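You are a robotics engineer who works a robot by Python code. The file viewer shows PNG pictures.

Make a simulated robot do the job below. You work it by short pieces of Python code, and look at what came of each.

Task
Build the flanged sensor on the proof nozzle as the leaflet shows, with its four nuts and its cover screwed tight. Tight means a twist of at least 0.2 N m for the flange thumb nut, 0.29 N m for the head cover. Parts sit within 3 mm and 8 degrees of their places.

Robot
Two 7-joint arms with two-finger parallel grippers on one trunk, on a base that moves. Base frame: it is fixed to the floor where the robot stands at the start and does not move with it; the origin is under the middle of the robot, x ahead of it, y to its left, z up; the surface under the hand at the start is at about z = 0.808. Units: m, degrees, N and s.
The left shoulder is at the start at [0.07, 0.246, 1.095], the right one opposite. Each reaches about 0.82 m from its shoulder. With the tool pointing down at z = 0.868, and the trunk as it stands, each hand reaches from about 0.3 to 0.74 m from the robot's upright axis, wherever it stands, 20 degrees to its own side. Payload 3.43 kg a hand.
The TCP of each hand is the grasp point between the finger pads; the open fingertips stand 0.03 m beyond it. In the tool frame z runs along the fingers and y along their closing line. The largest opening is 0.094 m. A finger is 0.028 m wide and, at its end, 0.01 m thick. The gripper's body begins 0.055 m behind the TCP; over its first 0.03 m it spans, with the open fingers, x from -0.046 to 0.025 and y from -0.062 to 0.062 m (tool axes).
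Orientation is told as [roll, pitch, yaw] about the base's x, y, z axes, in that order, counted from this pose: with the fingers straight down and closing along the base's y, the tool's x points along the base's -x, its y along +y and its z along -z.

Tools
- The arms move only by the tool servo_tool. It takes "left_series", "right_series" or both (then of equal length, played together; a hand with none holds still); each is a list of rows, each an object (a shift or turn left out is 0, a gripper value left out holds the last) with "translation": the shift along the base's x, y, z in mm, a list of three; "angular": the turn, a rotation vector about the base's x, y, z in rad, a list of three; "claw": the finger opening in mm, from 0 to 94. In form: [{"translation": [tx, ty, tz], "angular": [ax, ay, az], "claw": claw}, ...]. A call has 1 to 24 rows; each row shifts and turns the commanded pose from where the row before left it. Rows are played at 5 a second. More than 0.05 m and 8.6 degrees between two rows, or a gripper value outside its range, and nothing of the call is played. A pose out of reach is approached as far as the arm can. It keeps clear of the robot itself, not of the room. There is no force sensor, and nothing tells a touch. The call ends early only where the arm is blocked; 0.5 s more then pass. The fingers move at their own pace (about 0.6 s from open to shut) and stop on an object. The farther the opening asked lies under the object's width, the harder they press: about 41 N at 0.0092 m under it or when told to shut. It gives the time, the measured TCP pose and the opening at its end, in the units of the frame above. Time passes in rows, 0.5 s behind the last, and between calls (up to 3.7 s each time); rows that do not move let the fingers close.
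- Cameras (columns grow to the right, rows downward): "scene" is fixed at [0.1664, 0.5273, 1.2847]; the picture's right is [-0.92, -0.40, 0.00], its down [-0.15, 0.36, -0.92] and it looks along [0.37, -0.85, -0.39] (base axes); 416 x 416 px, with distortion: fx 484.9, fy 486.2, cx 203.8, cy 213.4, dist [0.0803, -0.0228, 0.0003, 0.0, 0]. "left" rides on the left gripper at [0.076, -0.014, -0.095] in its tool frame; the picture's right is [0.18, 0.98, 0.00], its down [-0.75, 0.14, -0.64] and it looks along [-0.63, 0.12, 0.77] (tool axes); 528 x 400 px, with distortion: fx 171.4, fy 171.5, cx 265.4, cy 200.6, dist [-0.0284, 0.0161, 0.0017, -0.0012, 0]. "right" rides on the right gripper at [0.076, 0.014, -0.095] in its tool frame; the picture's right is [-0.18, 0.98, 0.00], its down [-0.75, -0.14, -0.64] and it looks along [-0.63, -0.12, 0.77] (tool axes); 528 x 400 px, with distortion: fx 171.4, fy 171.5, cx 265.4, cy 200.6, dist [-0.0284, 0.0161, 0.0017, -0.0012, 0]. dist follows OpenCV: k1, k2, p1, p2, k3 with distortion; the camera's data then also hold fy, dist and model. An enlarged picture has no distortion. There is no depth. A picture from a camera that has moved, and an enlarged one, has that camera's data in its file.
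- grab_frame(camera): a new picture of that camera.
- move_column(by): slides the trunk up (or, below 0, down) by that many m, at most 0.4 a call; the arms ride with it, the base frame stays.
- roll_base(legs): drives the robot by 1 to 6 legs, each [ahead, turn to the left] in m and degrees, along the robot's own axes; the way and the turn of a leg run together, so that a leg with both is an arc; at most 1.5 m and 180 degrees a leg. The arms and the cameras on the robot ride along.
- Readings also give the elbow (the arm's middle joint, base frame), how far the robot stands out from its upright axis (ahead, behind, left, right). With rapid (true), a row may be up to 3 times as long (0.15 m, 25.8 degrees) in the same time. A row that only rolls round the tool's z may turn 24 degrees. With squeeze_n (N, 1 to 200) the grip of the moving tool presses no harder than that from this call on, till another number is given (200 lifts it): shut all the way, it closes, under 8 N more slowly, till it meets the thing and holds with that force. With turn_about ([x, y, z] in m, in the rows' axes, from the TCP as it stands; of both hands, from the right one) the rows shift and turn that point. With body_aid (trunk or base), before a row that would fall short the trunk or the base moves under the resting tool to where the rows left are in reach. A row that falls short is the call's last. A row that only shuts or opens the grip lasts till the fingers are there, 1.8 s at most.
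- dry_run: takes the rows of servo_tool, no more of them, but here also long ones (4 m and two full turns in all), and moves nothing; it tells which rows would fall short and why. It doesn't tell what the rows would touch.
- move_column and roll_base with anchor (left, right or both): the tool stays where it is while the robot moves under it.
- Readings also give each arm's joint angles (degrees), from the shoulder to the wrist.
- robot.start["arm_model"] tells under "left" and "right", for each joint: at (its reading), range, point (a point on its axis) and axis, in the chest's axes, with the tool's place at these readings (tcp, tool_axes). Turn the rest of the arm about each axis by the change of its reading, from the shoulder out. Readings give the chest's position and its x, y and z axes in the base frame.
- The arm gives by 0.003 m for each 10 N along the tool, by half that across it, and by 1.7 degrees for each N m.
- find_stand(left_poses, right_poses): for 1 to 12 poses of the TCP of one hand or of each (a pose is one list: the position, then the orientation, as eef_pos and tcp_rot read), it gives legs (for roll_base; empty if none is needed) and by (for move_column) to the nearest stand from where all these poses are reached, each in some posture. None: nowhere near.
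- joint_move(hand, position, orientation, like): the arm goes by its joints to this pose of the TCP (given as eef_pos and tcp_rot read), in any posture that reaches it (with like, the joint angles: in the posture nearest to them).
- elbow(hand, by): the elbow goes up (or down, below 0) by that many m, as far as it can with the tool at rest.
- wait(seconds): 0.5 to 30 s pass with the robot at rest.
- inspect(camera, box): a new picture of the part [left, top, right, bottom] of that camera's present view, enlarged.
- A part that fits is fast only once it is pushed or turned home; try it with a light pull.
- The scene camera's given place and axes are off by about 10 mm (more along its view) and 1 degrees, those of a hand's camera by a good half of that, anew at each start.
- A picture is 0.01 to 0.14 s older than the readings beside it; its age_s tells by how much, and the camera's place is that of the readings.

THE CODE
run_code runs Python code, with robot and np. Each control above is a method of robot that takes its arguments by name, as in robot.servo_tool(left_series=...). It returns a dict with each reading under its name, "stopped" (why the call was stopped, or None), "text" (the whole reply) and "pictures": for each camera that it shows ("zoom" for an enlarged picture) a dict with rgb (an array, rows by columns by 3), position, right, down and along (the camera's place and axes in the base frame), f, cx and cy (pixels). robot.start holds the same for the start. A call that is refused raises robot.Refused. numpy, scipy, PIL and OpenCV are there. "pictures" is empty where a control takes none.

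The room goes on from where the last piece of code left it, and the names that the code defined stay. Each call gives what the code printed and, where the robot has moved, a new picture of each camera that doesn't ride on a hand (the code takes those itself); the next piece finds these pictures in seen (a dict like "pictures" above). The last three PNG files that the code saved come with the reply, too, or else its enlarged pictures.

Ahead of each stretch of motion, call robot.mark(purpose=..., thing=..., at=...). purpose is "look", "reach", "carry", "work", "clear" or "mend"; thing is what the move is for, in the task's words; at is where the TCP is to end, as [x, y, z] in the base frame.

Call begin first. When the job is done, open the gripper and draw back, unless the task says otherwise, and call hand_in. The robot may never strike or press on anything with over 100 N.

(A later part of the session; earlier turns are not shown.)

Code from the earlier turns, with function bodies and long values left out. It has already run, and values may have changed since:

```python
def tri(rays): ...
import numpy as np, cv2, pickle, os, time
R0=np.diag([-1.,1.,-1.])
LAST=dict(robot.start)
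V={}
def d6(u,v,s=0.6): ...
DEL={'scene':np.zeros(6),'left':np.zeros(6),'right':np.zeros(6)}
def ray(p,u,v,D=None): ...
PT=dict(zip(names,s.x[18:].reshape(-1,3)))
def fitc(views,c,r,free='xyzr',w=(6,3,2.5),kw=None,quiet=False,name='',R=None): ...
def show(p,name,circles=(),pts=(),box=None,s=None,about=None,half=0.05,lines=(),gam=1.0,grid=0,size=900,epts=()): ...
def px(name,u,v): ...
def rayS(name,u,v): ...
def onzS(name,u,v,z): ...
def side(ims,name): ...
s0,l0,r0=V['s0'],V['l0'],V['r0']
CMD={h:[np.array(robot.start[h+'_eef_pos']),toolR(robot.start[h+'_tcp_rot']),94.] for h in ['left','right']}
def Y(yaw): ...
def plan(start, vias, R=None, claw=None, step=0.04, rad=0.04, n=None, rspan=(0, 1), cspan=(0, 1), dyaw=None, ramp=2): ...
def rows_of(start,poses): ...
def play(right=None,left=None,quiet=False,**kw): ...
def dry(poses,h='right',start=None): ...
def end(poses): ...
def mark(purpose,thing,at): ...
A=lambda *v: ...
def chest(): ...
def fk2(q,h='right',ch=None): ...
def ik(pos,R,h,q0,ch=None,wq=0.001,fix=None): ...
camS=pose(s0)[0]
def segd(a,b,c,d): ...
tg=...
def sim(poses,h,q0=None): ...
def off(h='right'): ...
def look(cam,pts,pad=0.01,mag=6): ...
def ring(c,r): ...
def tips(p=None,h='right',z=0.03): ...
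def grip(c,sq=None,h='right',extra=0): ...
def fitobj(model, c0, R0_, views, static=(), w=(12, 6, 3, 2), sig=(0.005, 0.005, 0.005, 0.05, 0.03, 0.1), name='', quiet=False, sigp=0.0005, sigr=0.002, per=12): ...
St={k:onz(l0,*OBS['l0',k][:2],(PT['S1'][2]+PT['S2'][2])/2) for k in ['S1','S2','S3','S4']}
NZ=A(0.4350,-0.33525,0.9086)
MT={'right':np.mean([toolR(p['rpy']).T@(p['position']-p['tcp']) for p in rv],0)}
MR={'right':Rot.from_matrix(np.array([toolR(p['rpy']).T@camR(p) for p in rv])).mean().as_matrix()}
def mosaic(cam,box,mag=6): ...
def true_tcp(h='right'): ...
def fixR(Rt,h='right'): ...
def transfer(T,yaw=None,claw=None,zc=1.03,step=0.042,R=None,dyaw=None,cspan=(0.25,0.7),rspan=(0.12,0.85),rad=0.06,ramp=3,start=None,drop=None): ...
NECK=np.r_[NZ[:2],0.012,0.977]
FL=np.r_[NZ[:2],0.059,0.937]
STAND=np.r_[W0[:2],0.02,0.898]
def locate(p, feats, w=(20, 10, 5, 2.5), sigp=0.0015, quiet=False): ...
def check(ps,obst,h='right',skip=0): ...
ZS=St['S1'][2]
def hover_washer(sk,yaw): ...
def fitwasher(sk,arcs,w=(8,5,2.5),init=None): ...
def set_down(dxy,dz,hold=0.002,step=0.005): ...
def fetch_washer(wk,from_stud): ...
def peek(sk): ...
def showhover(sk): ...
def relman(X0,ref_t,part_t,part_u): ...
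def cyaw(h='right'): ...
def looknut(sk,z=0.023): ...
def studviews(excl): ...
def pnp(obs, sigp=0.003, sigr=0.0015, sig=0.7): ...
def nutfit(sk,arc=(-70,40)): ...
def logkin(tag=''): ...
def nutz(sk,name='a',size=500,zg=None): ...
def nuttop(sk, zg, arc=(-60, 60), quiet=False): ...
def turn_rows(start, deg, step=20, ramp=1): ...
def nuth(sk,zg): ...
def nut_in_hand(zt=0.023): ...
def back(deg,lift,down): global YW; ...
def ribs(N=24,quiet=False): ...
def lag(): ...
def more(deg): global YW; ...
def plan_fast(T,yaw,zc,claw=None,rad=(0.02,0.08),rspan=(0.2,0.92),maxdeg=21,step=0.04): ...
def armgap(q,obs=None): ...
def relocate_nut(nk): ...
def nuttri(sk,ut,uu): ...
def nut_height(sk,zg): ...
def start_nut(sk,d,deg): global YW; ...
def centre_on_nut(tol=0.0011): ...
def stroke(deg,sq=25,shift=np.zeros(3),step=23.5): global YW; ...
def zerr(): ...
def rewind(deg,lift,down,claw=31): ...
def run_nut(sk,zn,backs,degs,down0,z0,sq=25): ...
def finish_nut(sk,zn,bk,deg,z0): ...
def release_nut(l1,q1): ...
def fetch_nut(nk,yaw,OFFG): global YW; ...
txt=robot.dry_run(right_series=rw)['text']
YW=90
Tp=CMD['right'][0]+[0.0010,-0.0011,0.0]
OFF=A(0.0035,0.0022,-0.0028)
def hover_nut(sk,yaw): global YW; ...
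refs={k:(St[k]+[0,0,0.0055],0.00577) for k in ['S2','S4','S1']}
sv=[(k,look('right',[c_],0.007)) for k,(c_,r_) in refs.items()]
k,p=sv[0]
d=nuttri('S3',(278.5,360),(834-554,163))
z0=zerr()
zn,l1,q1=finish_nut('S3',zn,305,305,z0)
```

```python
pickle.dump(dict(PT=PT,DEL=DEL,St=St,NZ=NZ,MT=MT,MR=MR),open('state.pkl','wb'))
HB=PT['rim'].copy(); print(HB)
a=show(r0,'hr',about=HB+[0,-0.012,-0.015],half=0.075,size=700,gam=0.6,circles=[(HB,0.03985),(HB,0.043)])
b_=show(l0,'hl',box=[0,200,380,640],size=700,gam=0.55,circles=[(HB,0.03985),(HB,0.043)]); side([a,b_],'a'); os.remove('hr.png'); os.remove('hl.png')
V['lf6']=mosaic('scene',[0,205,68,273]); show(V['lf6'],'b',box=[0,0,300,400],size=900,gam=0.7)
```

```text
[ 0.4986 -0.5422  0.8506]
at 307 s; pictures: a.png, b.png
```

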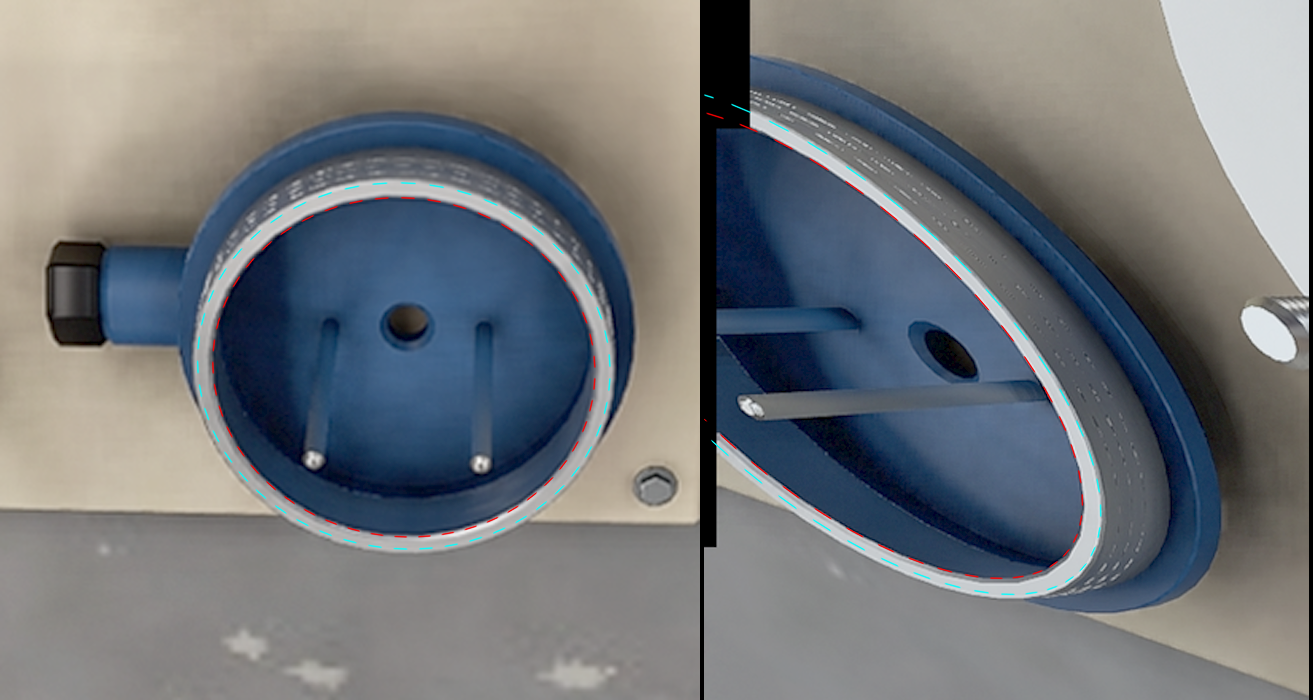

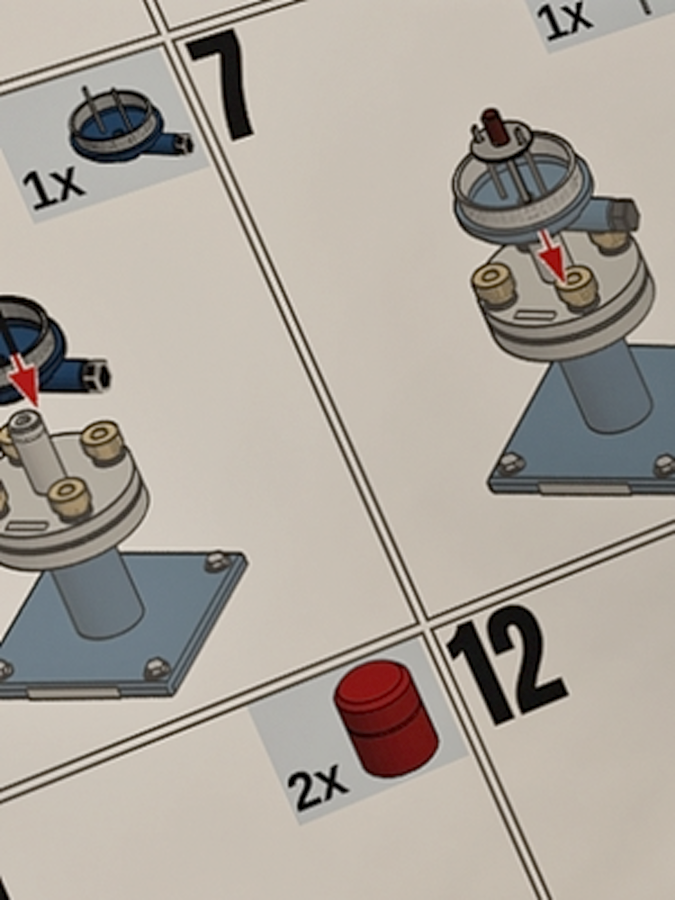

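```python
print('floor hole',tri([rayS('hr',408,325),rayS('hl',946-704,352)]))
print('postL',tri([rayS('hr',481,464),rayS('hl',751-704,406),ray(s0,*d6(861.5,213.5))]))
print('postR',tri([rayS('hr',314,460),ray(s0,*d6(885.5,199.5))]))
x,_=fitc([r0,l0],HB,0.0435,'xyzr',kw=[dict(pol=-1)]*2,name='rim outer')
x,_=fitc([r0,l0],HB,0.03985,'xyzr',kw=[dict(pol=1)]*2,name='rim inner')
x,_=fitc([r0,l0],HB-[0,0,0.018],0.0435,'zr',w=(8,4,2.5),kw=[dict(pol=-1,arc=(120,230)),dict(pol=-1,arc=(0,130))],name='ring base')
x,_=fitc([r0,l0],HB-[0,0,0.022],0.050,'zr',w=(10,4,2.5),kw=[dict(pol=1,arc=(100,240)),dict(pol=1,arc=(0,130))],name='shoulder outline')
print('gland',onzS('hr',47,292,0.815),onzS('hr',100,293,0.815),onzS('hr',140,245,0.815),onzS('hr',140,345,0.815))
V['si']=mosaic('scene',[232,135,290,204]); IN0=None
a=show(V['si'],'si',size=800,gam=0.7,box=[60,20,260,220])
V['ri']=r0; b_=show(r0,'ri',box=[480,680,640,950],size=800,gam=0.7); side([a,b_],'a'); os.remove('si.png'); os.remove('ri.png')
```

```text
floor hole (array([ 0.4983, -0.542 ,  0.8288]), [np.float64(0.1), np.float64(0.1)])
postL (array([ 0.5019, -0.526 ,  0.8853]), [np.float64(0.1), np.float64(0.1), np.float64(0.1)])
postR (array([ 0.4953, -0.5583,  0.8854]), [np.float64(0.1), np.float64(0.1)])
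rim outer [ 498.43 -542.33  851.17   43.75] [(103, 116, 0.25), (65, 74, 0.3)]
rim inner [ 498.39 -542.29  850.52   40.04] [(120, 120, 0.23), (57, 65, 0.44)]
ring base [ 498.56 -542.24  832.61   41.01] [(27, 33, 0.77), (12, 16, 0.77)]
shoulder outline [ 498.56 -542.24  829.69   48.96] [(36, 42, 0.13), (18, 19, 0.11)]
gland [ 0.4833 -0.6206  0.815 ] [ 0.4856 -0.6092  0.815 ] [ 0.4761 -0.5973  0.815 ] [ 0.4996 -0.604   0.815 ]
at 307 s; pictures: a.png
```

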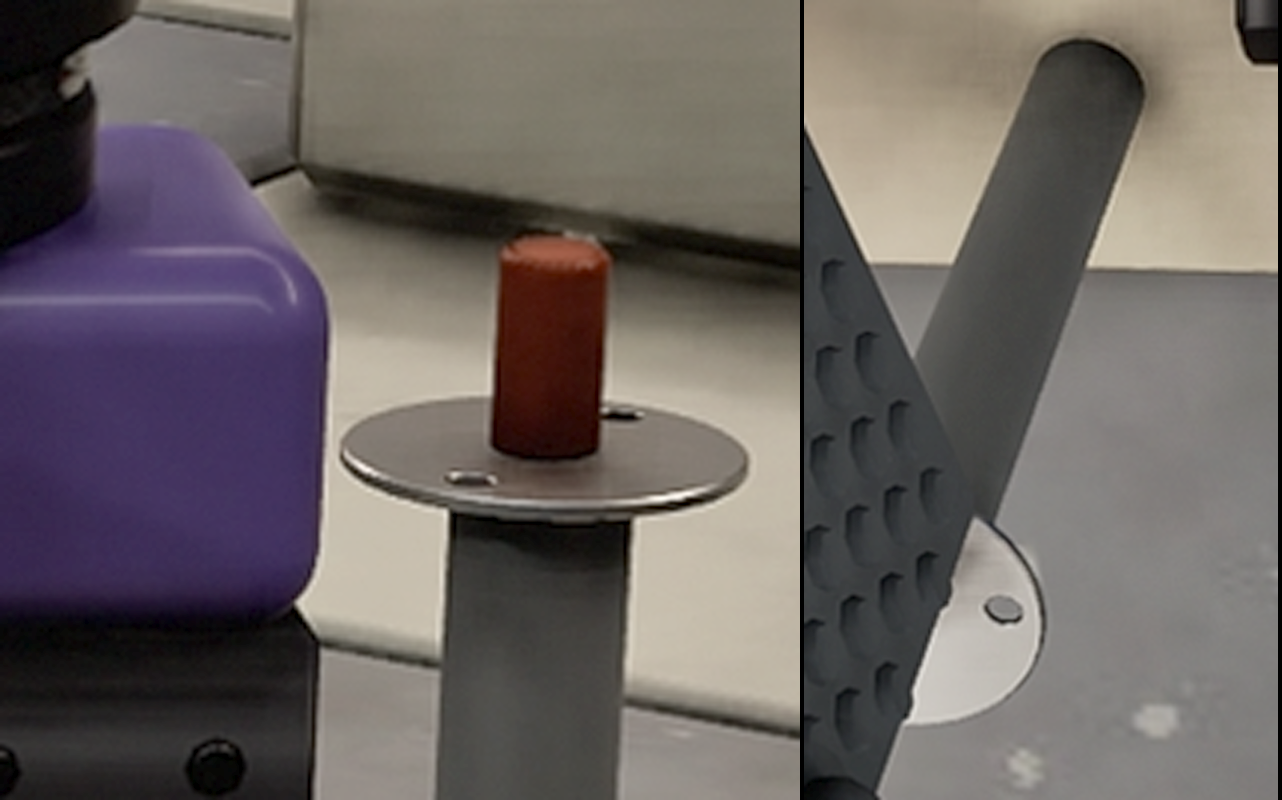

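```python
h1,e=tri([rayS('si',470,479),rayS('ri',1003-804,609)]); print('insert hole',h1,e)
h2=onzS('si',621,413,h1[2]); print(h2,np.linalg.norm(h2-h1),onzS('ri',1088-804,85,0.8045))
x,_=fitc([V['si'],r0],(h1+h2)/2,0.021,'xyzr',kw=[dict(arc=[(-30,60),(160,240)]),dict(arc=(10,110))],name='plate')
IN0=x[:3].copy(); INS=np.r_[IN0[:2],0.022,0.99]
HB=A(0.4985,-0.5423,0.8507)
mark('clear','flange thumb nut',CMD['right'][0]+[0,0,0.07])
grip(31); print('lag',l1,lag())
OFF=A(0.003,0.0015,-0.003)
st=CMD['right']; p0=st[0]; Mid=A(0.462,-0.372,1.05)
ps=plan(st,[np.r_[p0[:2],1.05],Mid],R=Y(-25),claw=94,rad=0.03,rspan=(0.35,1),cspan=(0.5,0.51),step=0.03,dyaw=37); print(len(ps),check(ps,[NECK]))
mark('reach','head base',HB+[0,0,0.016]); r=play(ps); YW=-25
V['rn']=look('right',np.r_[ring(NZ+[0,0,0.035],0.055),ring(NZ+[0,0,0.07],0.012)],0.004)
V['sn']=look('scene',[NZ+[0,0,0.05]],0.04)
a=show(V['rn'],'t',size=700,gam=0.8,circles=[(St[k]+[0,0,0.0055],0.00577) for k in St]+[(np.r_[NZ[:2],0.977],0.0104)]);b_=show(V['sn'],'u',size=600,gam=0.8,circles=[(np.r_[NZ[:2],0.977],0.0104)]); side([a,b_],'a'); os.remove('t.png'); os.remove('u.png')
```

```text
insert hole [ 0.5035 -0.6388  0.9577] [np.float64(0.3), np.float64(0.3)]
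[ 0.4967 -0.6721  0.9577] 0.03397524356729171 [ 0.5003 -0.6557  0.8045]
plate [ 500.37 -656.03  956.65   22.19] [(25, 32, 0.79), (27, 27, 0.18)]
right t 308.9 pos [ 471.5 -312.   965.2] rpy [0.1, 0.1, -62.3] open 31.3 | meas-cmd [ 1.8  0.2 -2.3] [ 0.14 -0.04 -0.3 ] | q [112.6, 72.8, 76.7, 115.6, -43.4, -114.6, 142.6] chest [0.0273, -0.0008, 1.096] 
lag 0.21 -0.32
10 [2]
right t 311.4 pos [ 463.4 -371.2 1047.3] rpy [0.1, 0.3, -25.1] open 94.1 | meas-cmd [ 1.4  0.8 -2.7] [ 0.22  0.23 -0.1 ] | q [117.3, 77.1, 84.8, 108.7, -26.0, -136.5, 110.0] chest [0.0273, -0.0008, 1.0961]
at 311 s; pictures: scene, a.png
```

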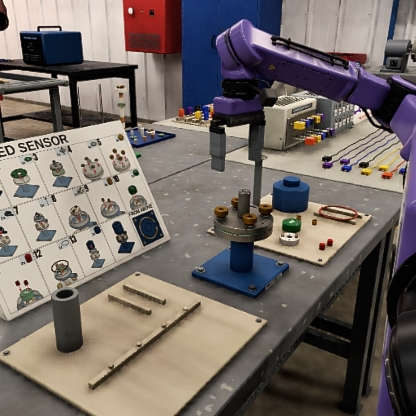

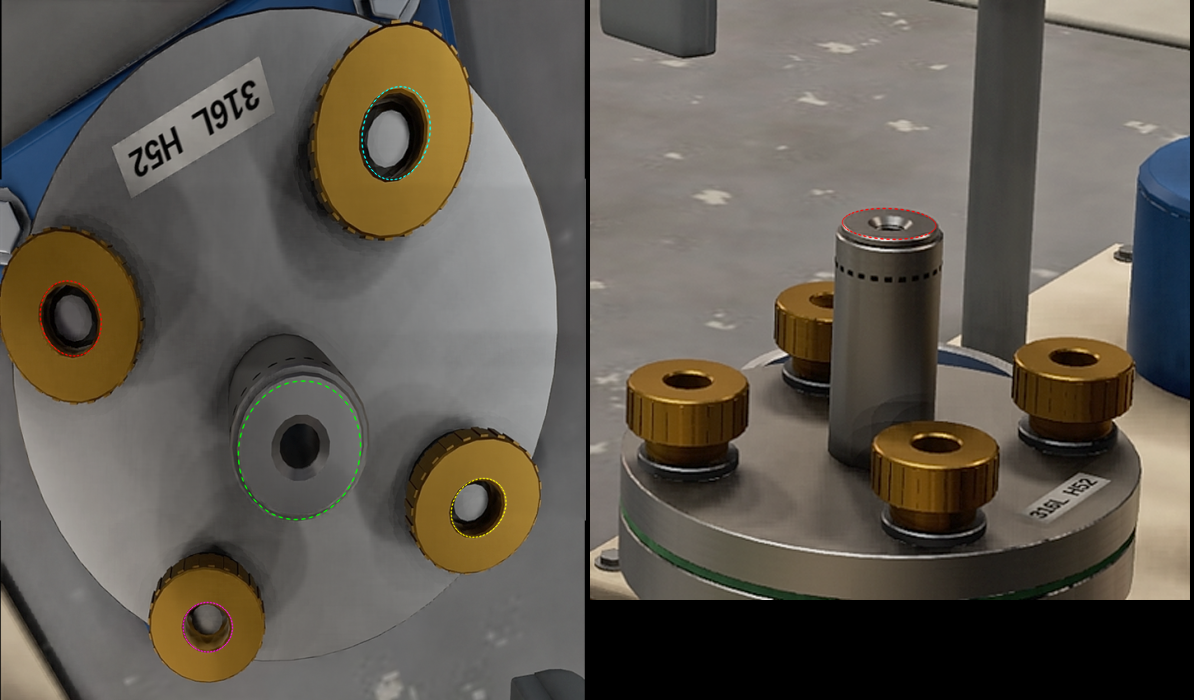

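```python
NH={k:St[k]+[0,0,0.0055] for k in St}
locate(V['rn'],[(NH[k],0.00577,dict(pol=1)) for k in St],w=(6,4,2.5),sigp=0.0015)
for k in St: fitc([V['rn'],V['sn']] if k!='S4' else [V['rn']],NH[k],0.00577,'xyr' ,kw=[dict(pol=1)]*2,name=k,w=(4,2.5)); print(np.round(NH[k]*1000,2))
x,_=fitc([V['rn'],V['sn']],np.r_[NZ[:2],0.977],0.0049,'xyzr',name='neck cone',w=(4,2.5))
x2,_=fitc([V['rn']],x[:3],0.0104,'xyr',name='neck top',w=(4,2.5)); x3,_=fitc([V['sn']],x[:3],0.0104,'xzr',name='neck top scene',w=(4,2.5))
x4,_=fitc([V['rn']],x[:3]-[0,0,0.0015],0.0034,'xyr',name='bore',w=(4,2.5),kw=[dict(pol=1)])
NK=x[:3].copy(); print(NK,NZ,'true-cmd',off())
```

```text
locate c [0. 0. 0.] rpy [0. 0. 0.] sd [5. 5. 5.] [2.86 1.72 5.73] | hand err [-0.02  0.34  0.25] [ 0.    0.01 -0.06]
    v0c-1:56/57(+0.3) v0c-2:96/102(+0.4) v0c-3:71/71(+0.3) v0c-4:56/60(+0.1)
S1 [ 397.36 -359.06  942.31    5.83] [(58, 58, 0.19), (18, 26, 0.23)]
[ 397.42 -359.05  942.31]
S2 [ 410.51 -296.72  942.31    5.82] [(103, 103, 0.22), (14, 26, 0.45)]
[ 410.51 -296.66  942.31]
S3 [ 472.81 -309.87  942.31    5.82] [(72, 72, 0.14), (17, 27, 0.26)]
[ 472.82 -309.9   942.31]
S4 [ 459.7  -372.21  942.31    5.8 ] [(54, 60, 0.2)]
[ 459.69 -372.24  942.31]
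neck cone [ 434.88 -334.56  977.21    4.58] [(20, 30, 0.66), (18, 20, 0.51)]
neck top [ 434.82 -333.92  977.21   10.74] [(77, 107, 0.66)]
neck top scene [ 434.9  -334.56  976.71   10.84] [(45, 49, 0.31)]
bore [ 434.58 -333.5   975.71    3.42] [(54, 54, 0.12)]
[ 0.4349 -0.3346  0.9772] [ 0.4351 -0.3345  0.9082] true-cmd [ 0.0017  0.0013 -0.0022]
at 311 s; pictures: none, as the robot has not moved
```

```python
NK=A(0.43475,-0.3337,0.9769); OFF=A(0.0017,0.0013,-0.0024)
st=CMD['right']; T=HB+[0,0,0.041]-OFF
ps=plan(st,[np.r_[T[:2],1.04],T],R=Y(-11.8),rad=0.07,rspan=(0,0.6),step=0.035,ramp=3); print(len(ps),check(ps,[NECK,INS,FL])); dry(ps)
o=sim(ps,'right'); print(np.round(o[-1][0]),armgap(o[-1][0],{'ins':(np.r_[IN0[:2],0.85],np.r_[IN0[:2],0.98]),'neck':(NZ,NK)}))
mark('reach','head base',HB+[0,0,0.016]); r=play(ps); YW=-11.8
V['h1']=look('right',ring(HB,0.046),0.003); V['u']=look('scene',ring(HB+[0,0,0.01],0.045),0.012)
locate(V['h1'],[(HB,0.04,dict(pol=1))],w=(20,10,5,3),sigp=0.0015)
t,Rt=true_tcp(); print('rel',np.round((t-HB)*1000,2),'true-cmd',np.round(off()*1000,2))
a=show(V['h1'],'t',size=800,gam=0.7,circles=[(HB,0.04),(HB,0.044),(HB-[0,0,0.0217],0.0045)],lines=tips());b_=show(V['u'],'u',size=500,gam=0.8,lines=tips()); side([a,b_],'a'); os.remove('t.png'); os.remove('u.png')
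```

```text
12 [38, 28, 68]
every row is in reach
[  97.   83.   82.   86.  -55. -106.   48.] {'ins': 0.151, 'neck': 0.237}
right t 315.2 pos [ 498.  -542.8  891.6] rpy [0.1, 0.4, -12.2] open 94.1 | meas-cmd [ 1.2  0.8 -2.5] [ 0.18  0.37 -0.4 ] | q [92.2, 82.7, 86.4, 85.5, -55.9, -106.0, 48.6] chest [0.0281, -0.0008, 1.099] 
locate c [0. 0. 0.] rpy [0. 0. 0.] sd [5. 5. 5.] [2.86 1.72 5.73] | hand err [0.6  0.21 0.15] [-0.01  0.01 -0.  ]
    v0c-1:79/112(+0.0)
rel [-0.77 -0.54 40.88] true-cmd [ 0.93  0.76 -2.52]
at 315 s; pictures: scene, a.png
```

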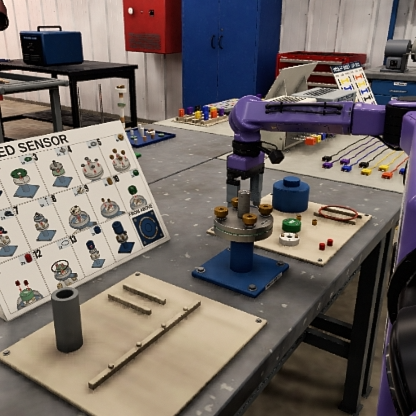

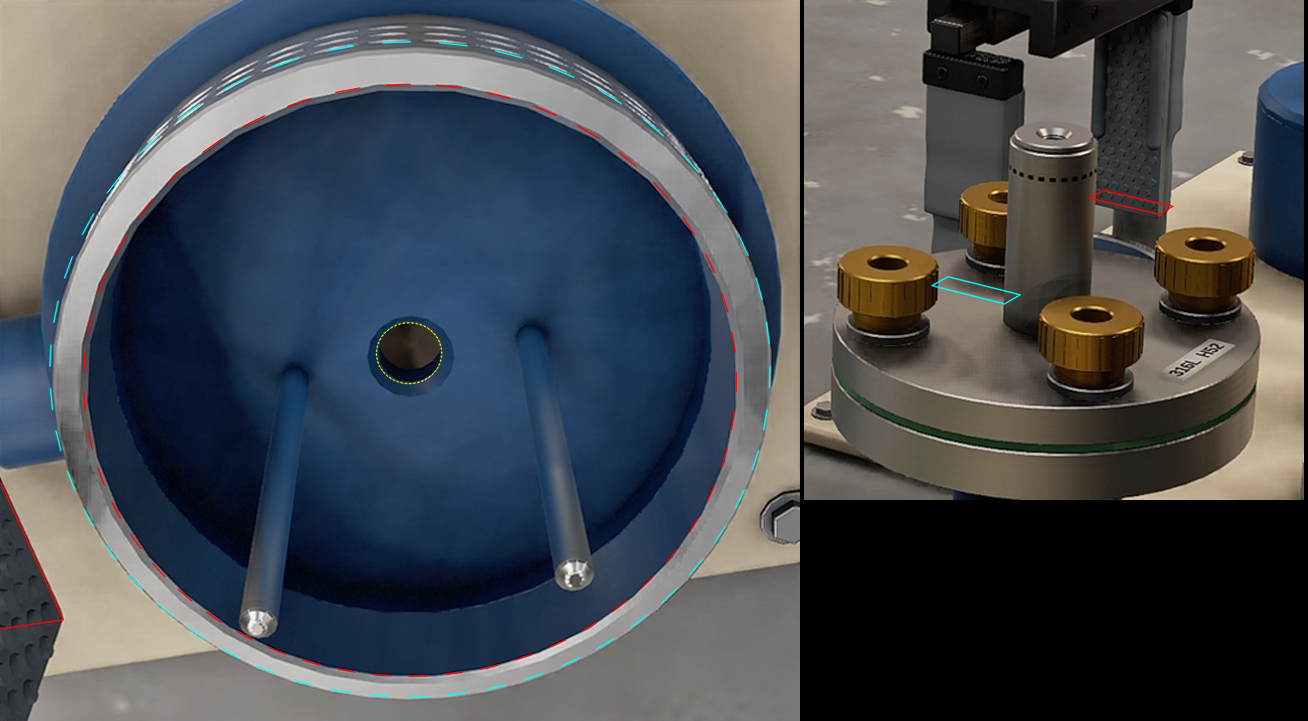

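```python
G=HB+[0,0,0.0148]; Tp=G-off(); TR=fixR(Y(-11.8))
mark('reach','head base',G)
ps=plan(CMD['right'],[Tp+[0,0,0.02],Tp],R=TR,rspan=(0,0.3),rad=0.003,step=0.008); r=play(ps); z0=zerr(); print(z0); assert z0<0
r=grip(0,200); assert 0.084<LAST['right_opening']<0.089
OFF=A(0.0015,0.001,-0.0025)
T=np.r_[NK[:2],NK[2]+0.007+(G[2]-0.8042)]-OFF; print(T)
ps=transfer(T,None,zc=T[2]+0.012,rad=[0.06,0.015],step=0.03); print(len(ps)); 
# the head's underside must pass over the nuts and the neck
for p,R_,c_ in ps:
    q=p+OFF; dd=np.linalg.norm(q[:2]-NK[:2]); zb=q[2]-0.0615
    assert dd>0.059+0.05 or zb>0.950,(q,dd); assert dd>0.012+0.05 or zb>0.980,(q,dd)
o=sim(ps,'right'); print(np.round(o[-1][0]),max(e for q,e in o))
txt=robot.dry_run(right_series=rows_of(CMD['right'],ps))['text']; print(txt)
```

```text
right t 316.7 pos [ 499.7 -542.1  868.1] rpy [0.2, -0.2, -11.8] open 94.1 | meas-cmd [2.1 1.  0.1] [ 0.32  0.13 -0.49] | q [90.2, 82.3, 84.8, 85.1, -58.4, -100.4, 45.4] chest [0.0274, -0.0001, 1.0996] 
8.09272980754061e-05
Traceback (most recent call last):
  File "code98", line 4, in <module>
    ps=plan(CMD['right'],[Tp+[0,0,0.02],Tp],R=TR,rspan=(0,0.3),rad=0.003,step=0.008); r=play(ps); z0=zerr(); print(z0); assert z0<0
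                                                                                                                               ^^^^
AssertionError
at 317 s; pictures: scene
```

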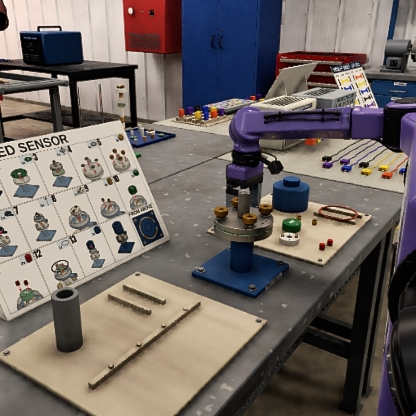

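```python
V['h2']=look('right',ring(HB-[0,0,0.008],0.052),0.003,mag=4)
locate(V['h2'],[(HB,0.04,dict(pol=1))],w=(14,8,5,3),sigp=0.0015)
t,Rt=true_tcp(); print('rel',np.round((t-HB)*1000,2),'true-cmd',np.round(off()*1000,2))
show(V['h2'],'a',size=1000,gam=0.7,circles=[(HB,0.04),(HB-[0,0,0.014],0.049),(HB-[0,0,0.018],0.049)],lines=tips());
```

```text
locate c [0. 0. 0.] rpy [0. 0. 0.] sd [5. 5. 5.] [2.86 1.72 5.73] | hand err [ 0.36  0.69 -0.47] [ 0. -0. -0.]
    v0c-1:77/109(+0.0)
rel [ 0.73  0.61 16.92] true-cmd [ 1.66  1.37 -0.4 ]
at 317 s; pictures: a.png
```

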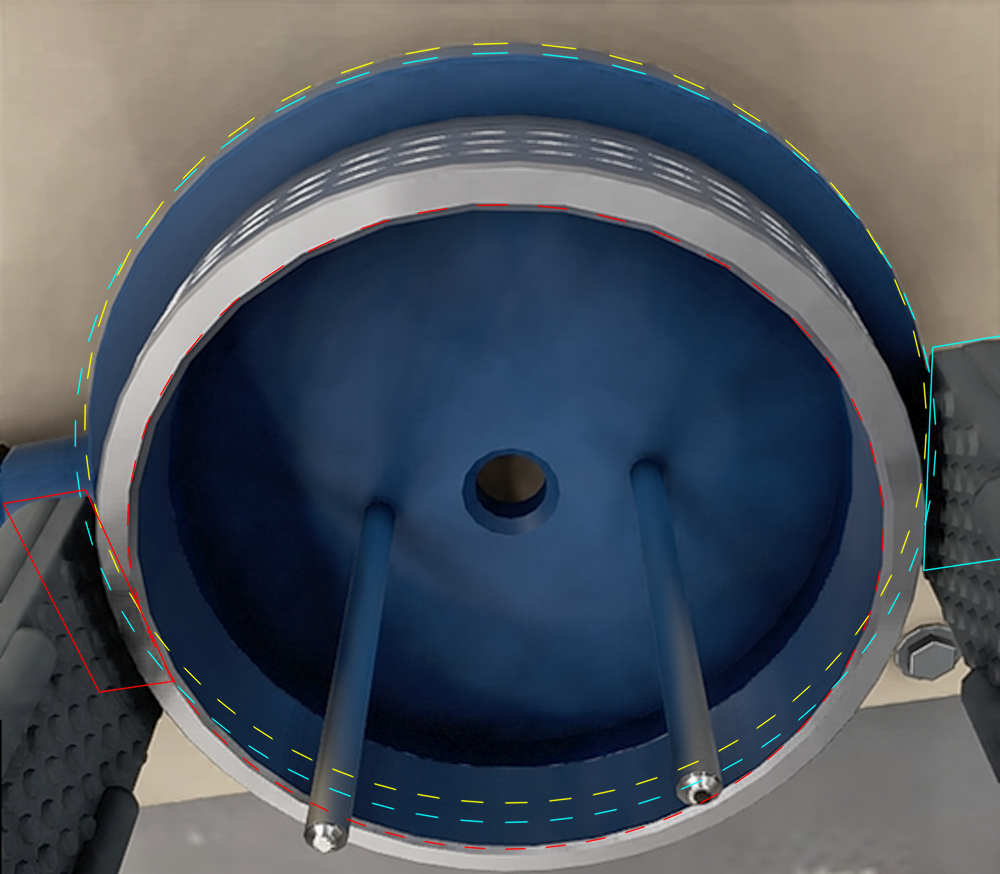

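```python
p,R_,_=CMD['right']; p=p+[-0.0004,-0.0003,0.0022]
r=play([(p,R_,94),(p,R_,0)],squeeze_n=200); assert 0.084<LAST['right_opening']<0.089
OFF=A(0.0015,0.001,-0.0025)
DH=0.8677-0.8042   # TCP over the head's lowest point
T=np.r_[NK[:2],NK[2]+0.007+DH]-OFF; print(T)
ps=transfer(T,None,zc=T[2]+0.014,rad=[0.05,0.015],step=0.03); print(len(ps))
for p,R_,c_ in ps:
    q=p+OFF; dd=np.linalg.norm(q[:2]-NK[:2]); zb=q[2]-DH
    assert dd>0.059+0.05 or zb>0.950,(q,dd); assert dd>0.012+0.05 or zb>0.980,(q,dd)
o=sim(ps,'right'); print(np.round(o[-1][0]),max(e for q,e in o))
txt=robot.dry_run(right_series=rows_of(CMD['right'],ps))['text']; print(txt); assert 'every row' in txt
mark('carry','head base',np.r_[NK[:2],1.025]); r=play(ps)
t,Rt=true_tcp(); hc=t+Rt@A(0,0,0.0169)
V['h3']=look('right',np.r_[ring(hc,0.049),[NH['S1'],NH['S2']]],0.004); V['u']=look('scene',np.r_[ring(hc,0.049),[NK-[0,0,0.01],hc+[0,0,0.035]]],0.008)
a=show(V['h3'],'t',size=700,gam=0.7,circles=[(hc,0.04),(NH['S1'],0.00577),(NH['S2'],0.00577)]);b_=show(V['u'],'u',size=700,gam=0.7,circles=[(hc,0.04),(NK,0.0108)]); side([a,b_],'a'); os.remove('t.png'); os.remove('u.png')
```

```text
right t 317.6 pos [ 499.8 -542.   868.1] rpy [-0.1, 0.0, -11.7] open 86.8 | meas-cmd [ 2.6  1.4 -2.1] [ 0.07  0.38 -0.39] | q [90.5, 82.3, 84.6, 85.3, -58.6, -100.8, 45.9] chest [0.028, -0.0004, 1.1006] 
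[ 0.4333 -0.3347  1.0499]
17
[ 116.   79.   89.  118.  -24. -136.  104.] 0.0010409575352150202
every row is in reach
right t 322.2 pos [ 433.6 -333.4 1046.7] rpy [0.1, 0.0, -11.7] open 86.8 | meas-cmd [ 0.3  1.3 -3.2] [ 0.26  0.34 -0.39] | q [114.9, 78.5, 88.7, 118.3, -24.4, -135.6, 104.4] chest [0.0287, 0.0003, 1.1018]
at 322 s; pictures: scene, a.png
```

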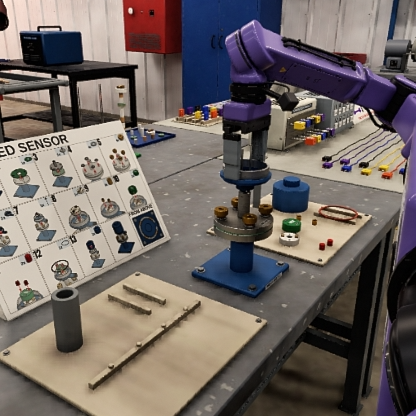

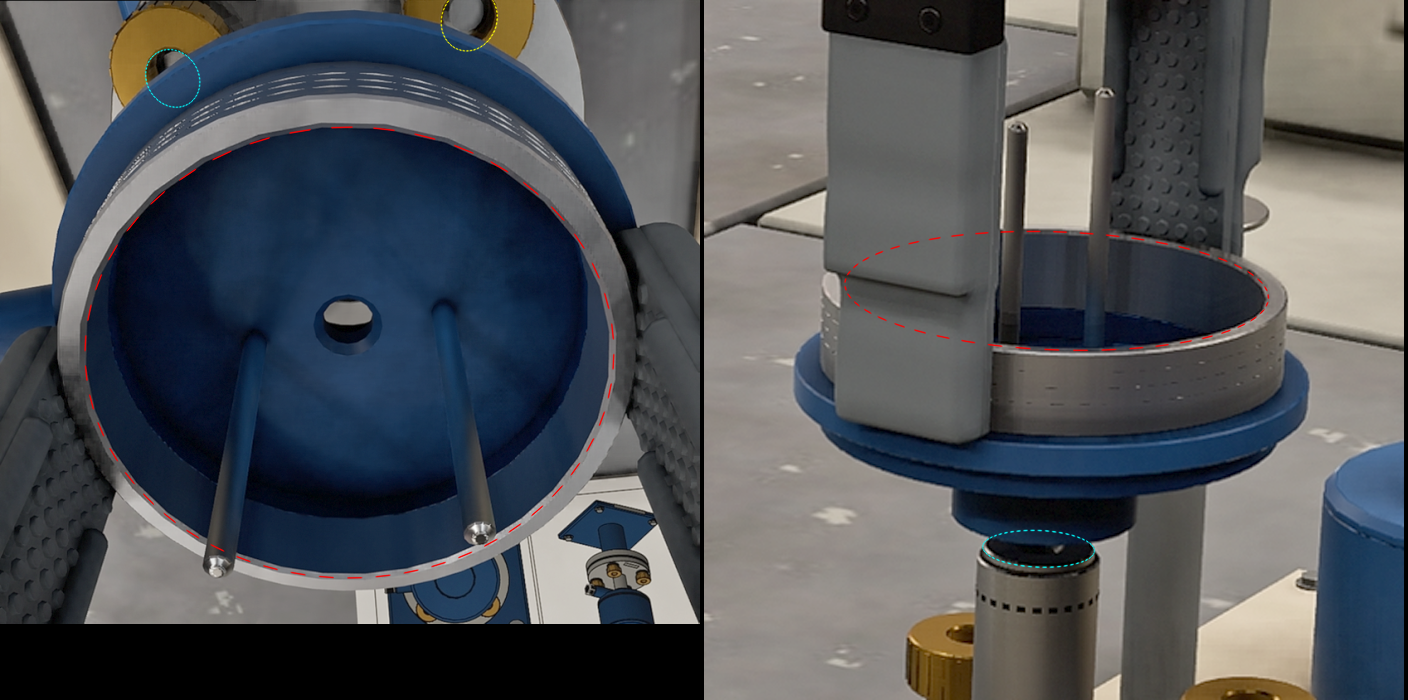

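```python
V['h3b']=look('right',np.r_[ring(NH['S1'],0.014),ring(NH['S2'],0.014)],0.003)
HM=[((0,0,0),0.04,{0:dict(pol=1),1:dict(arc=[(-100,-40),(130,200)],wmax=4)}),((0,0,-0.0217),0.0058,{0:dict(wmax=3)})]
st_=[(2,NH['S1'],0.0130,dict(arc=(130,300),wmax=6)),(2,NH['S2'],0.0130,dict(arc=(90,260),wmax=6)),(2,NH['S2'],0.00577,dict(arc=(90,260),pol=1,wmax=6)),(2,NH['S1'],0.00577,dict(arc=(150,250),pol=1,wmax=6))]
c,R=fitobj(HM,hc,Rt@R0.T,[V['h3'],V['u'],V['h3b']],static=st_,name='head',w=(8,5,3,2.5),sig=(3e-3,3e-3,3e-3,0.003,0.003,1e-4),sigp=0.001,sigr=0.001)
t,Rt=true_tcp(); print('in hand',np.round(Rt.T@(c-t)*1000,2),'true-cmd',np.round(off()*1000,2))
pl_=tri([rayS('t',480,539),rayS('u',1017-704,125)]); pr_=tri([rayS('t',217,572),rayS('u',1105-704,90)]); print(pl_,pr_,np.degrees(np.arctan2(*(pl_[0]-pr_[0])[:2]))*-1,(pl_[0]+pr_[0])/2)
hub=c+R@A(0,0,-0.0465); print('hub rel',np.round((hub-NK)*1000,2))
cs=[(c,0.04,R),(hub,0.0175,R),(NK,0.0108),(NH['S1'],0.013),(NH['S2'],0.013),(c+R@A(0,0,-0.0217),0.0058,R)]
a=show(V['h3b'],'',size=600,gam=0.7,circles=cs);b_=show(V['u'],'',size=700,gam=0.6,circles=cs,about=NK+[0,0,0.02],half=0.05); side([a,b_],'a')
```

```text
head c [ 432.89 -332.9  1030.24] rpy [  0.16  -0.17 -11.73] sd [0.09 0.1  0.08] [0.1  0.1  0.01] | hand err [ 0.56 -0.14 -0.53] [-0.01  0.03 -0.04]
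    v0c0:64/68(+0.3) v1c0:31/32(-0.1) v0c1:73/73(+0.4) v2c-1:36/48(-0.0) v2c-2:37/43(-0.0) v2c-3:35/35(+0.2) v2c-4:12/19(-0.9)
in hand [ 0.91 -0.17 15.74] true-cmd [ 0.57  1.74 -3.92]
(array([ 0.4372, -0.3173,  1.0643]), [np.float64(0.1), np.float64(0.1)]) (array([ 0.4302, -0.3492,  1.0644]), [np.float64(0.2), np.float64(0.2)]) -12.285549314326532 [ 0.4337 -0.3332  1.0644]
hub rel [-1.69  0.9   6.84]
at 322 s; pictures: a.png
```

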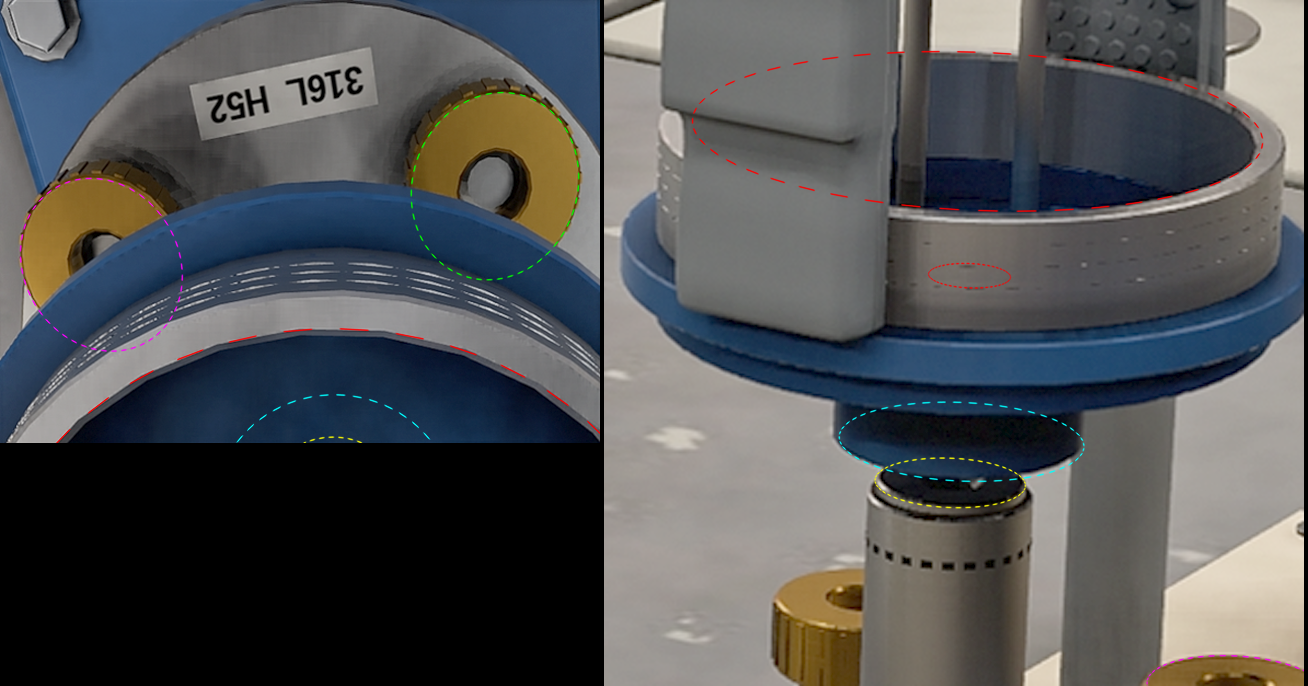

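```python
mark('carry','head base',np.r_[NK[:2],1.022])
z0=zerr(); p0=CMD['right'][0]; d=A(0.0011,-0.0006,0)
p1=plan(CMD['right'],[p0+d+[0,0,-0.003]],n=2); p2=plan(end(p1),[p0+d+[0,0,-0.026]],step=0.004)
r=play(p1+p2); print('held up by',round((zerr()-z0)*1000,1))
def headview(size=600):
    V['u']=look('scene',[NK+[0,0,0.02]],0.05); return show(V['u'],'',size=size,gam=0.6,about=NK+[0,0,0.01],half=0.055,circles=[(NK,0.0108)])
def rimz(zg):
    x,_=fitc([V['u']],np.r_[NK[:2],zg],0.04,'xz',w=(10,5,3),kw=[dict(arc=[(-100,-40),(130,200)])],name='rim'); return x
a=headview(); x=rimz(1.0302-0.026+zerr()-z0); side([a],'a')
```

```text
right t 324.5 pos [ 435.4 -334.4 1027. ] rpy [0.1, -0.4, -11.7] open 86.8 | meas-cmd [1.  0.9 3.1] [ 0.18 -0.05 -0.39] | q [112.1, 79.6, 88.2, 119.5, -29.7, -131.1, 100.8] chest [0.026, -0.0003, 1.1003] 
held up by 6.3
rim [ 433.99 -333.7  1010.33   40.  ] [(26, 32, 0.38)]
at 324 s; pictures: scene, a.png
```

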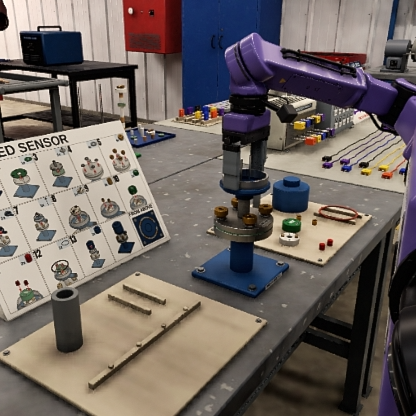

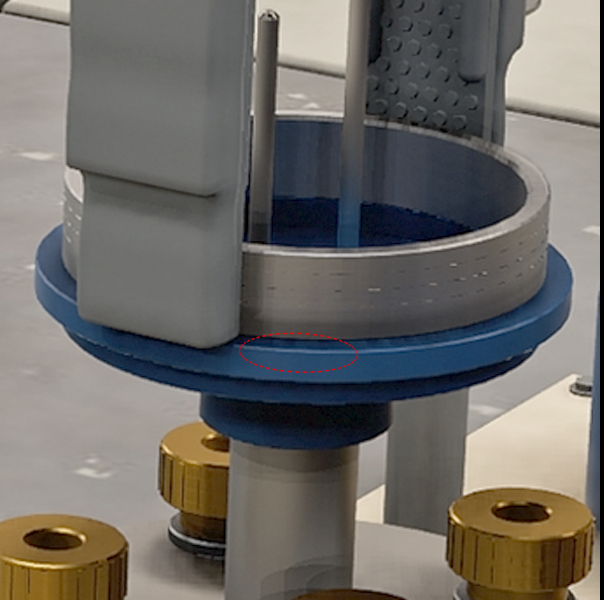

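```python
fc=np.r_[NK[:2],1.0103-0.0217]
V['t']=look('right',[fc],0.012); V['t0']=V['h1']
a=show(V['t'],'',size=500,gam=0.55,about=fc,half=0.01,circles=[(fc,0.0058),(NK,0.0034),(NK,0.0049),(NK,0.0108)])
f0=HB-[0,0,0.0217]
b_=show(V['h1'],'',size=500,gam=0.55,about=f0,half=0.01,circles=[(f0,0.0058),(f0-[0,0,0.0015],0.0043),(f0-[0,0,0.004],0.0043),(f0-[0,0,0.006],0.0043)]); side([a,b_],'a')
```

```text
at 324 s; pictures: a.png
```

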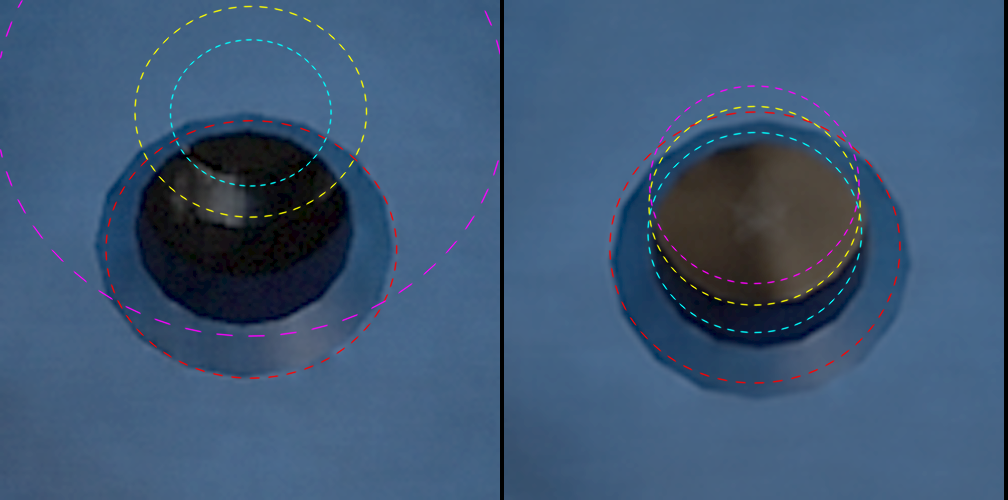

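```python
mark('work','head base',np.r_[NK[:2],1.020])
p0=CMD['right'][0]
r=play(plan(CMD['right'],[p0+[0,0,-0.008]],step=0.002)); print('held up by',round((zerr()-z0)*1000,1))
a=headview(500); x=rimz(1.0302-0.034+zerr()-z0)
fc=np.r_[NK[:2],x[2]-0.0217]; V['t']=look('right',[fc],0.012)
b_=show(V['t'],'',size=500,gam=0.55,about=fc,half=0.01,circles=[(fc,0.0058),(NK,0.0034),(NK,0.0049)]); side([a,b_],'a')
```

```text
right t 325.9 pos [ 434.9 -334.4 1022.1] rpy [0.0, -0.4, -11.7] open 86.8 | meas-cmd [0.5 0.9 6.2] [ 0.09 -0.03 -0.39] | q [111.5, 79.9, 88.0, 119.8, -31.0, -130.0, 99.9] chest [0.0255, 0.0001, 1.1003] 
held up by 9.4
rim [ 433.88 -333.7  1005.31   40.  ] [(29, 33, 0.4)]
at 326 s; pictures: scene, a.png
```

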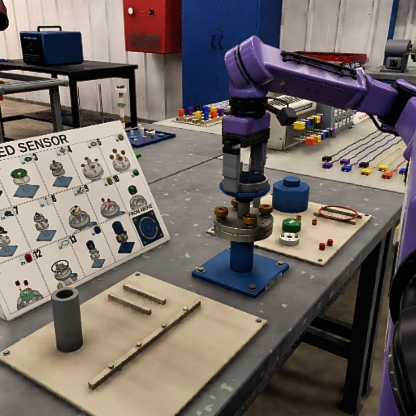

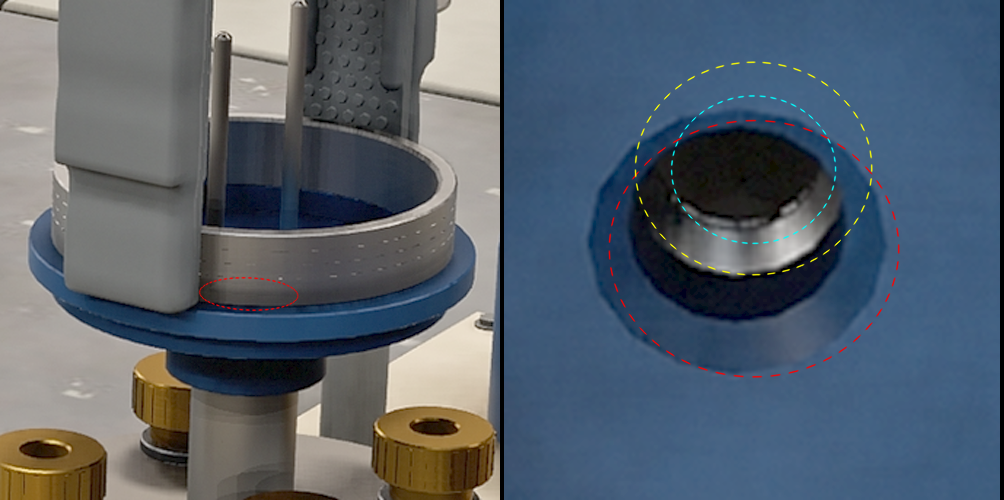

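```python
p0=CMD['right'][0]
r=play(plan(CMD['right'],[p0+[0,0,-0.0045]],step=0.002)); print('held up by',round((zerr()-z0)*1000,1))
a=headview(500); x=rimz(1.005)
fc=np.r_[NK[:2],x[2]-0.0217]; V['t']=look('right',[fc],0.012)
b_=show(V['t'],'',size=500,gam=0.55,about=fc,half=0.01); side([a,b_],'a')
```

```text
right t 326.9 pos [ 434.9 -334.4 1022. ] rpy [0.0, -0.4, -11.6] open 86.8 | meas-cmd [ 0.5  0.9 10.6] [ 0.09 -0.03 -0.29] | q [111.4, 79.7, 87.9, 119.6, -31.2, -129.9, 99.7] chest [0.025, 0.0004, 1.1012] 
held up by 13.8
rim [ 433.88 -333.7  1005.28   40.  ] [(32, 35, 0.36)]
at 327 s; pictures: scene, a.png
```

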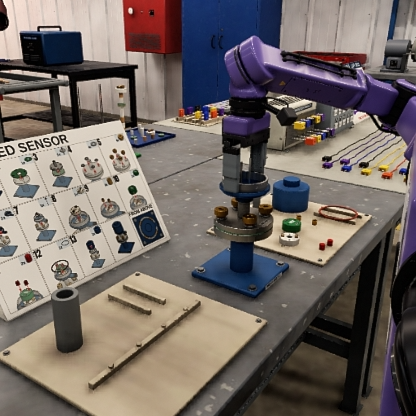

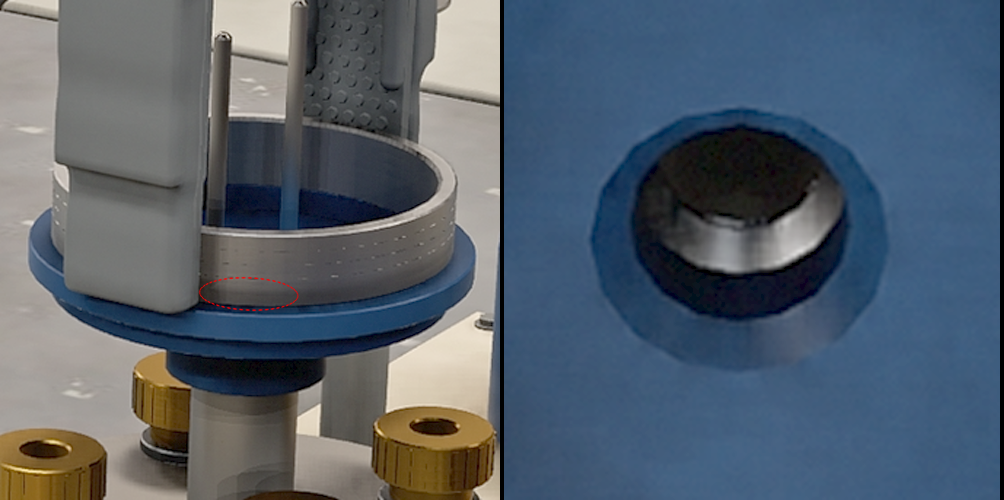

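```python
p0=CMD['right'][0]
r=play(plan(CMD['right'],[p0+[0,0,0.0168]],n=4)); print('held up by',round((zerr()-z0)*1000,1))
a=headview(500); x=rimz(1.005); side([a],'a')
```

```text
right t 328.2 pos [ 436.  -334.2 1021.3] rpy [0.1, 0.3, -11.7] open 86.8 | meas-cmd [ 1.6  1.1 -6.9] [ 0.32  0.64 -0.39] | q [112.5, 79.7, 87.2, 119.7, -29.9, -130.5, 100.5] chest [0.028, -0.0001, 1.1023] 
held up by -3.7
rim [ 434.84 -333.7  1005.36   40.  ] [(28, 33, 0.29)]
at 328 s; pictures: scene, a.png
```

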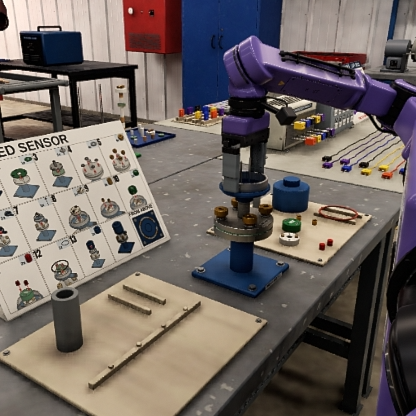

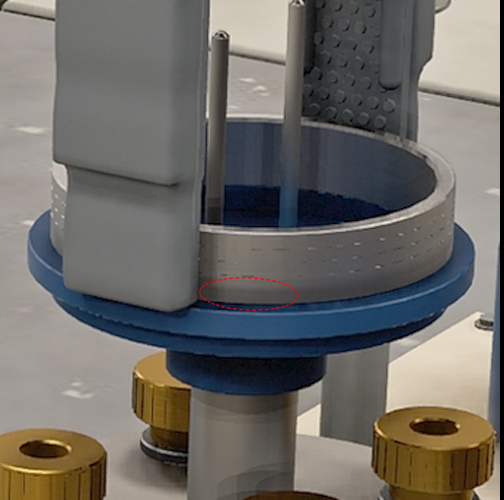

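```python
cp,cR=chest()
def simch(poses,h,q0,dzs):
    q=np.array(q0,float); out=[]
    for (p,R,_),dz in zip(poses,dzs):
        q,e=ik(p,R,h,q,ch=(cp+cR[:,2]*dz,cR),wq=0.01); out.append((q,e))
    return out
for up in [0.12,0.15]:
    n=8; o=simch([tuple(CMD['left'])]*n,'left',LAST['left_joint angles'],np.linspace(0,up,n))
    ch=(cp+cR[:,2]*up,cR); p,R,pp=fk2(o[-1][0],'left',ch); chn=[pp[1],pp[3],pp[5],p]
    print(up,np.round(o[-1][0]),np.round(pp[3],3),'to cam',round(np.linalg.norm(pp[3]-camS),3),{k:round(float(min(segd(camS,camS+(v-camS)*0.7,chn[i],chn[i+1]) for i in range(3))),3) for k,v in tg.items()})
    st=[CMD['right'][0]+[0,0,up],CMD['right'][1],94]
    Gi=np.r_[IN0[:2],0.992]
    p1=plan(st,[np.r_[Gi[:2],st[0][2]-0.04],Gi],R=Y(78)); p2=plan(end(p1),[Gi+[0,0,0.245],np.r_[NK[:2],1.237]]); p3=plan(end(p2),[np.r_[NK[:2],1.02]])
    for nm,ps in [('to insert',p1),('carry',p1+p2),('down',p1+p2+p3)]:
        o=simch(ps,'right',LAST['right_joint angles'],[up]*len(ps)); print('  ',nm,np.round(o[-1][0]),'err',round(max(e for q,e in o),2),'q6min',round(min(q[5] for q,e in o)),'q1max',round(max(q[0] for q,e in o)))
```

```text
0.12 [147.  92.  19. 111. -70. -91.  48.] [0.126 0.536 1.198] to cam 0.1 {'noz': 0.088, 'nozR': 0.091, 'high': 0.098, 'oring': 0.071, 'well': 0.096, 'nut4': 0.074}
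   to insert [  89.   78.   86.   60.  -56. -102.  -65.] err 0.0 q6min -133 q1max 113
   carry [ 139.   73.   73.  112.   -9. -144.   20.] err 0.0 q6min -159 q1max 139
   down [ 115.   83.   64.  125.  -57. -104.   -4.] err 0.0 q6min -159 q1max 139
0.15 [142.  87.  17. 109. -73. -80.  44.] [0.142 0.535 1.245] to cam 0.052 {'noz': 0.049, 'nozR': 0.05, 'high': 0.05, 'oring': 0.045, 'well': 0.05, 'nut4': 0.045}
   to insert [ 86.  77.  84.  59. -56. -96. -68.] err 0.0 q6min -133 q1max 113
   carry [ 128.   77.   81.  116.  -15. -142.   20.] err 0.0 q6min -153 q1max 128
   down [ 104.   84.   70.  125.  -63. -100.   -6.] err 0.0 q6min -153 q1max 128
at 328 s; pictures: none, as the robot has not moved
```

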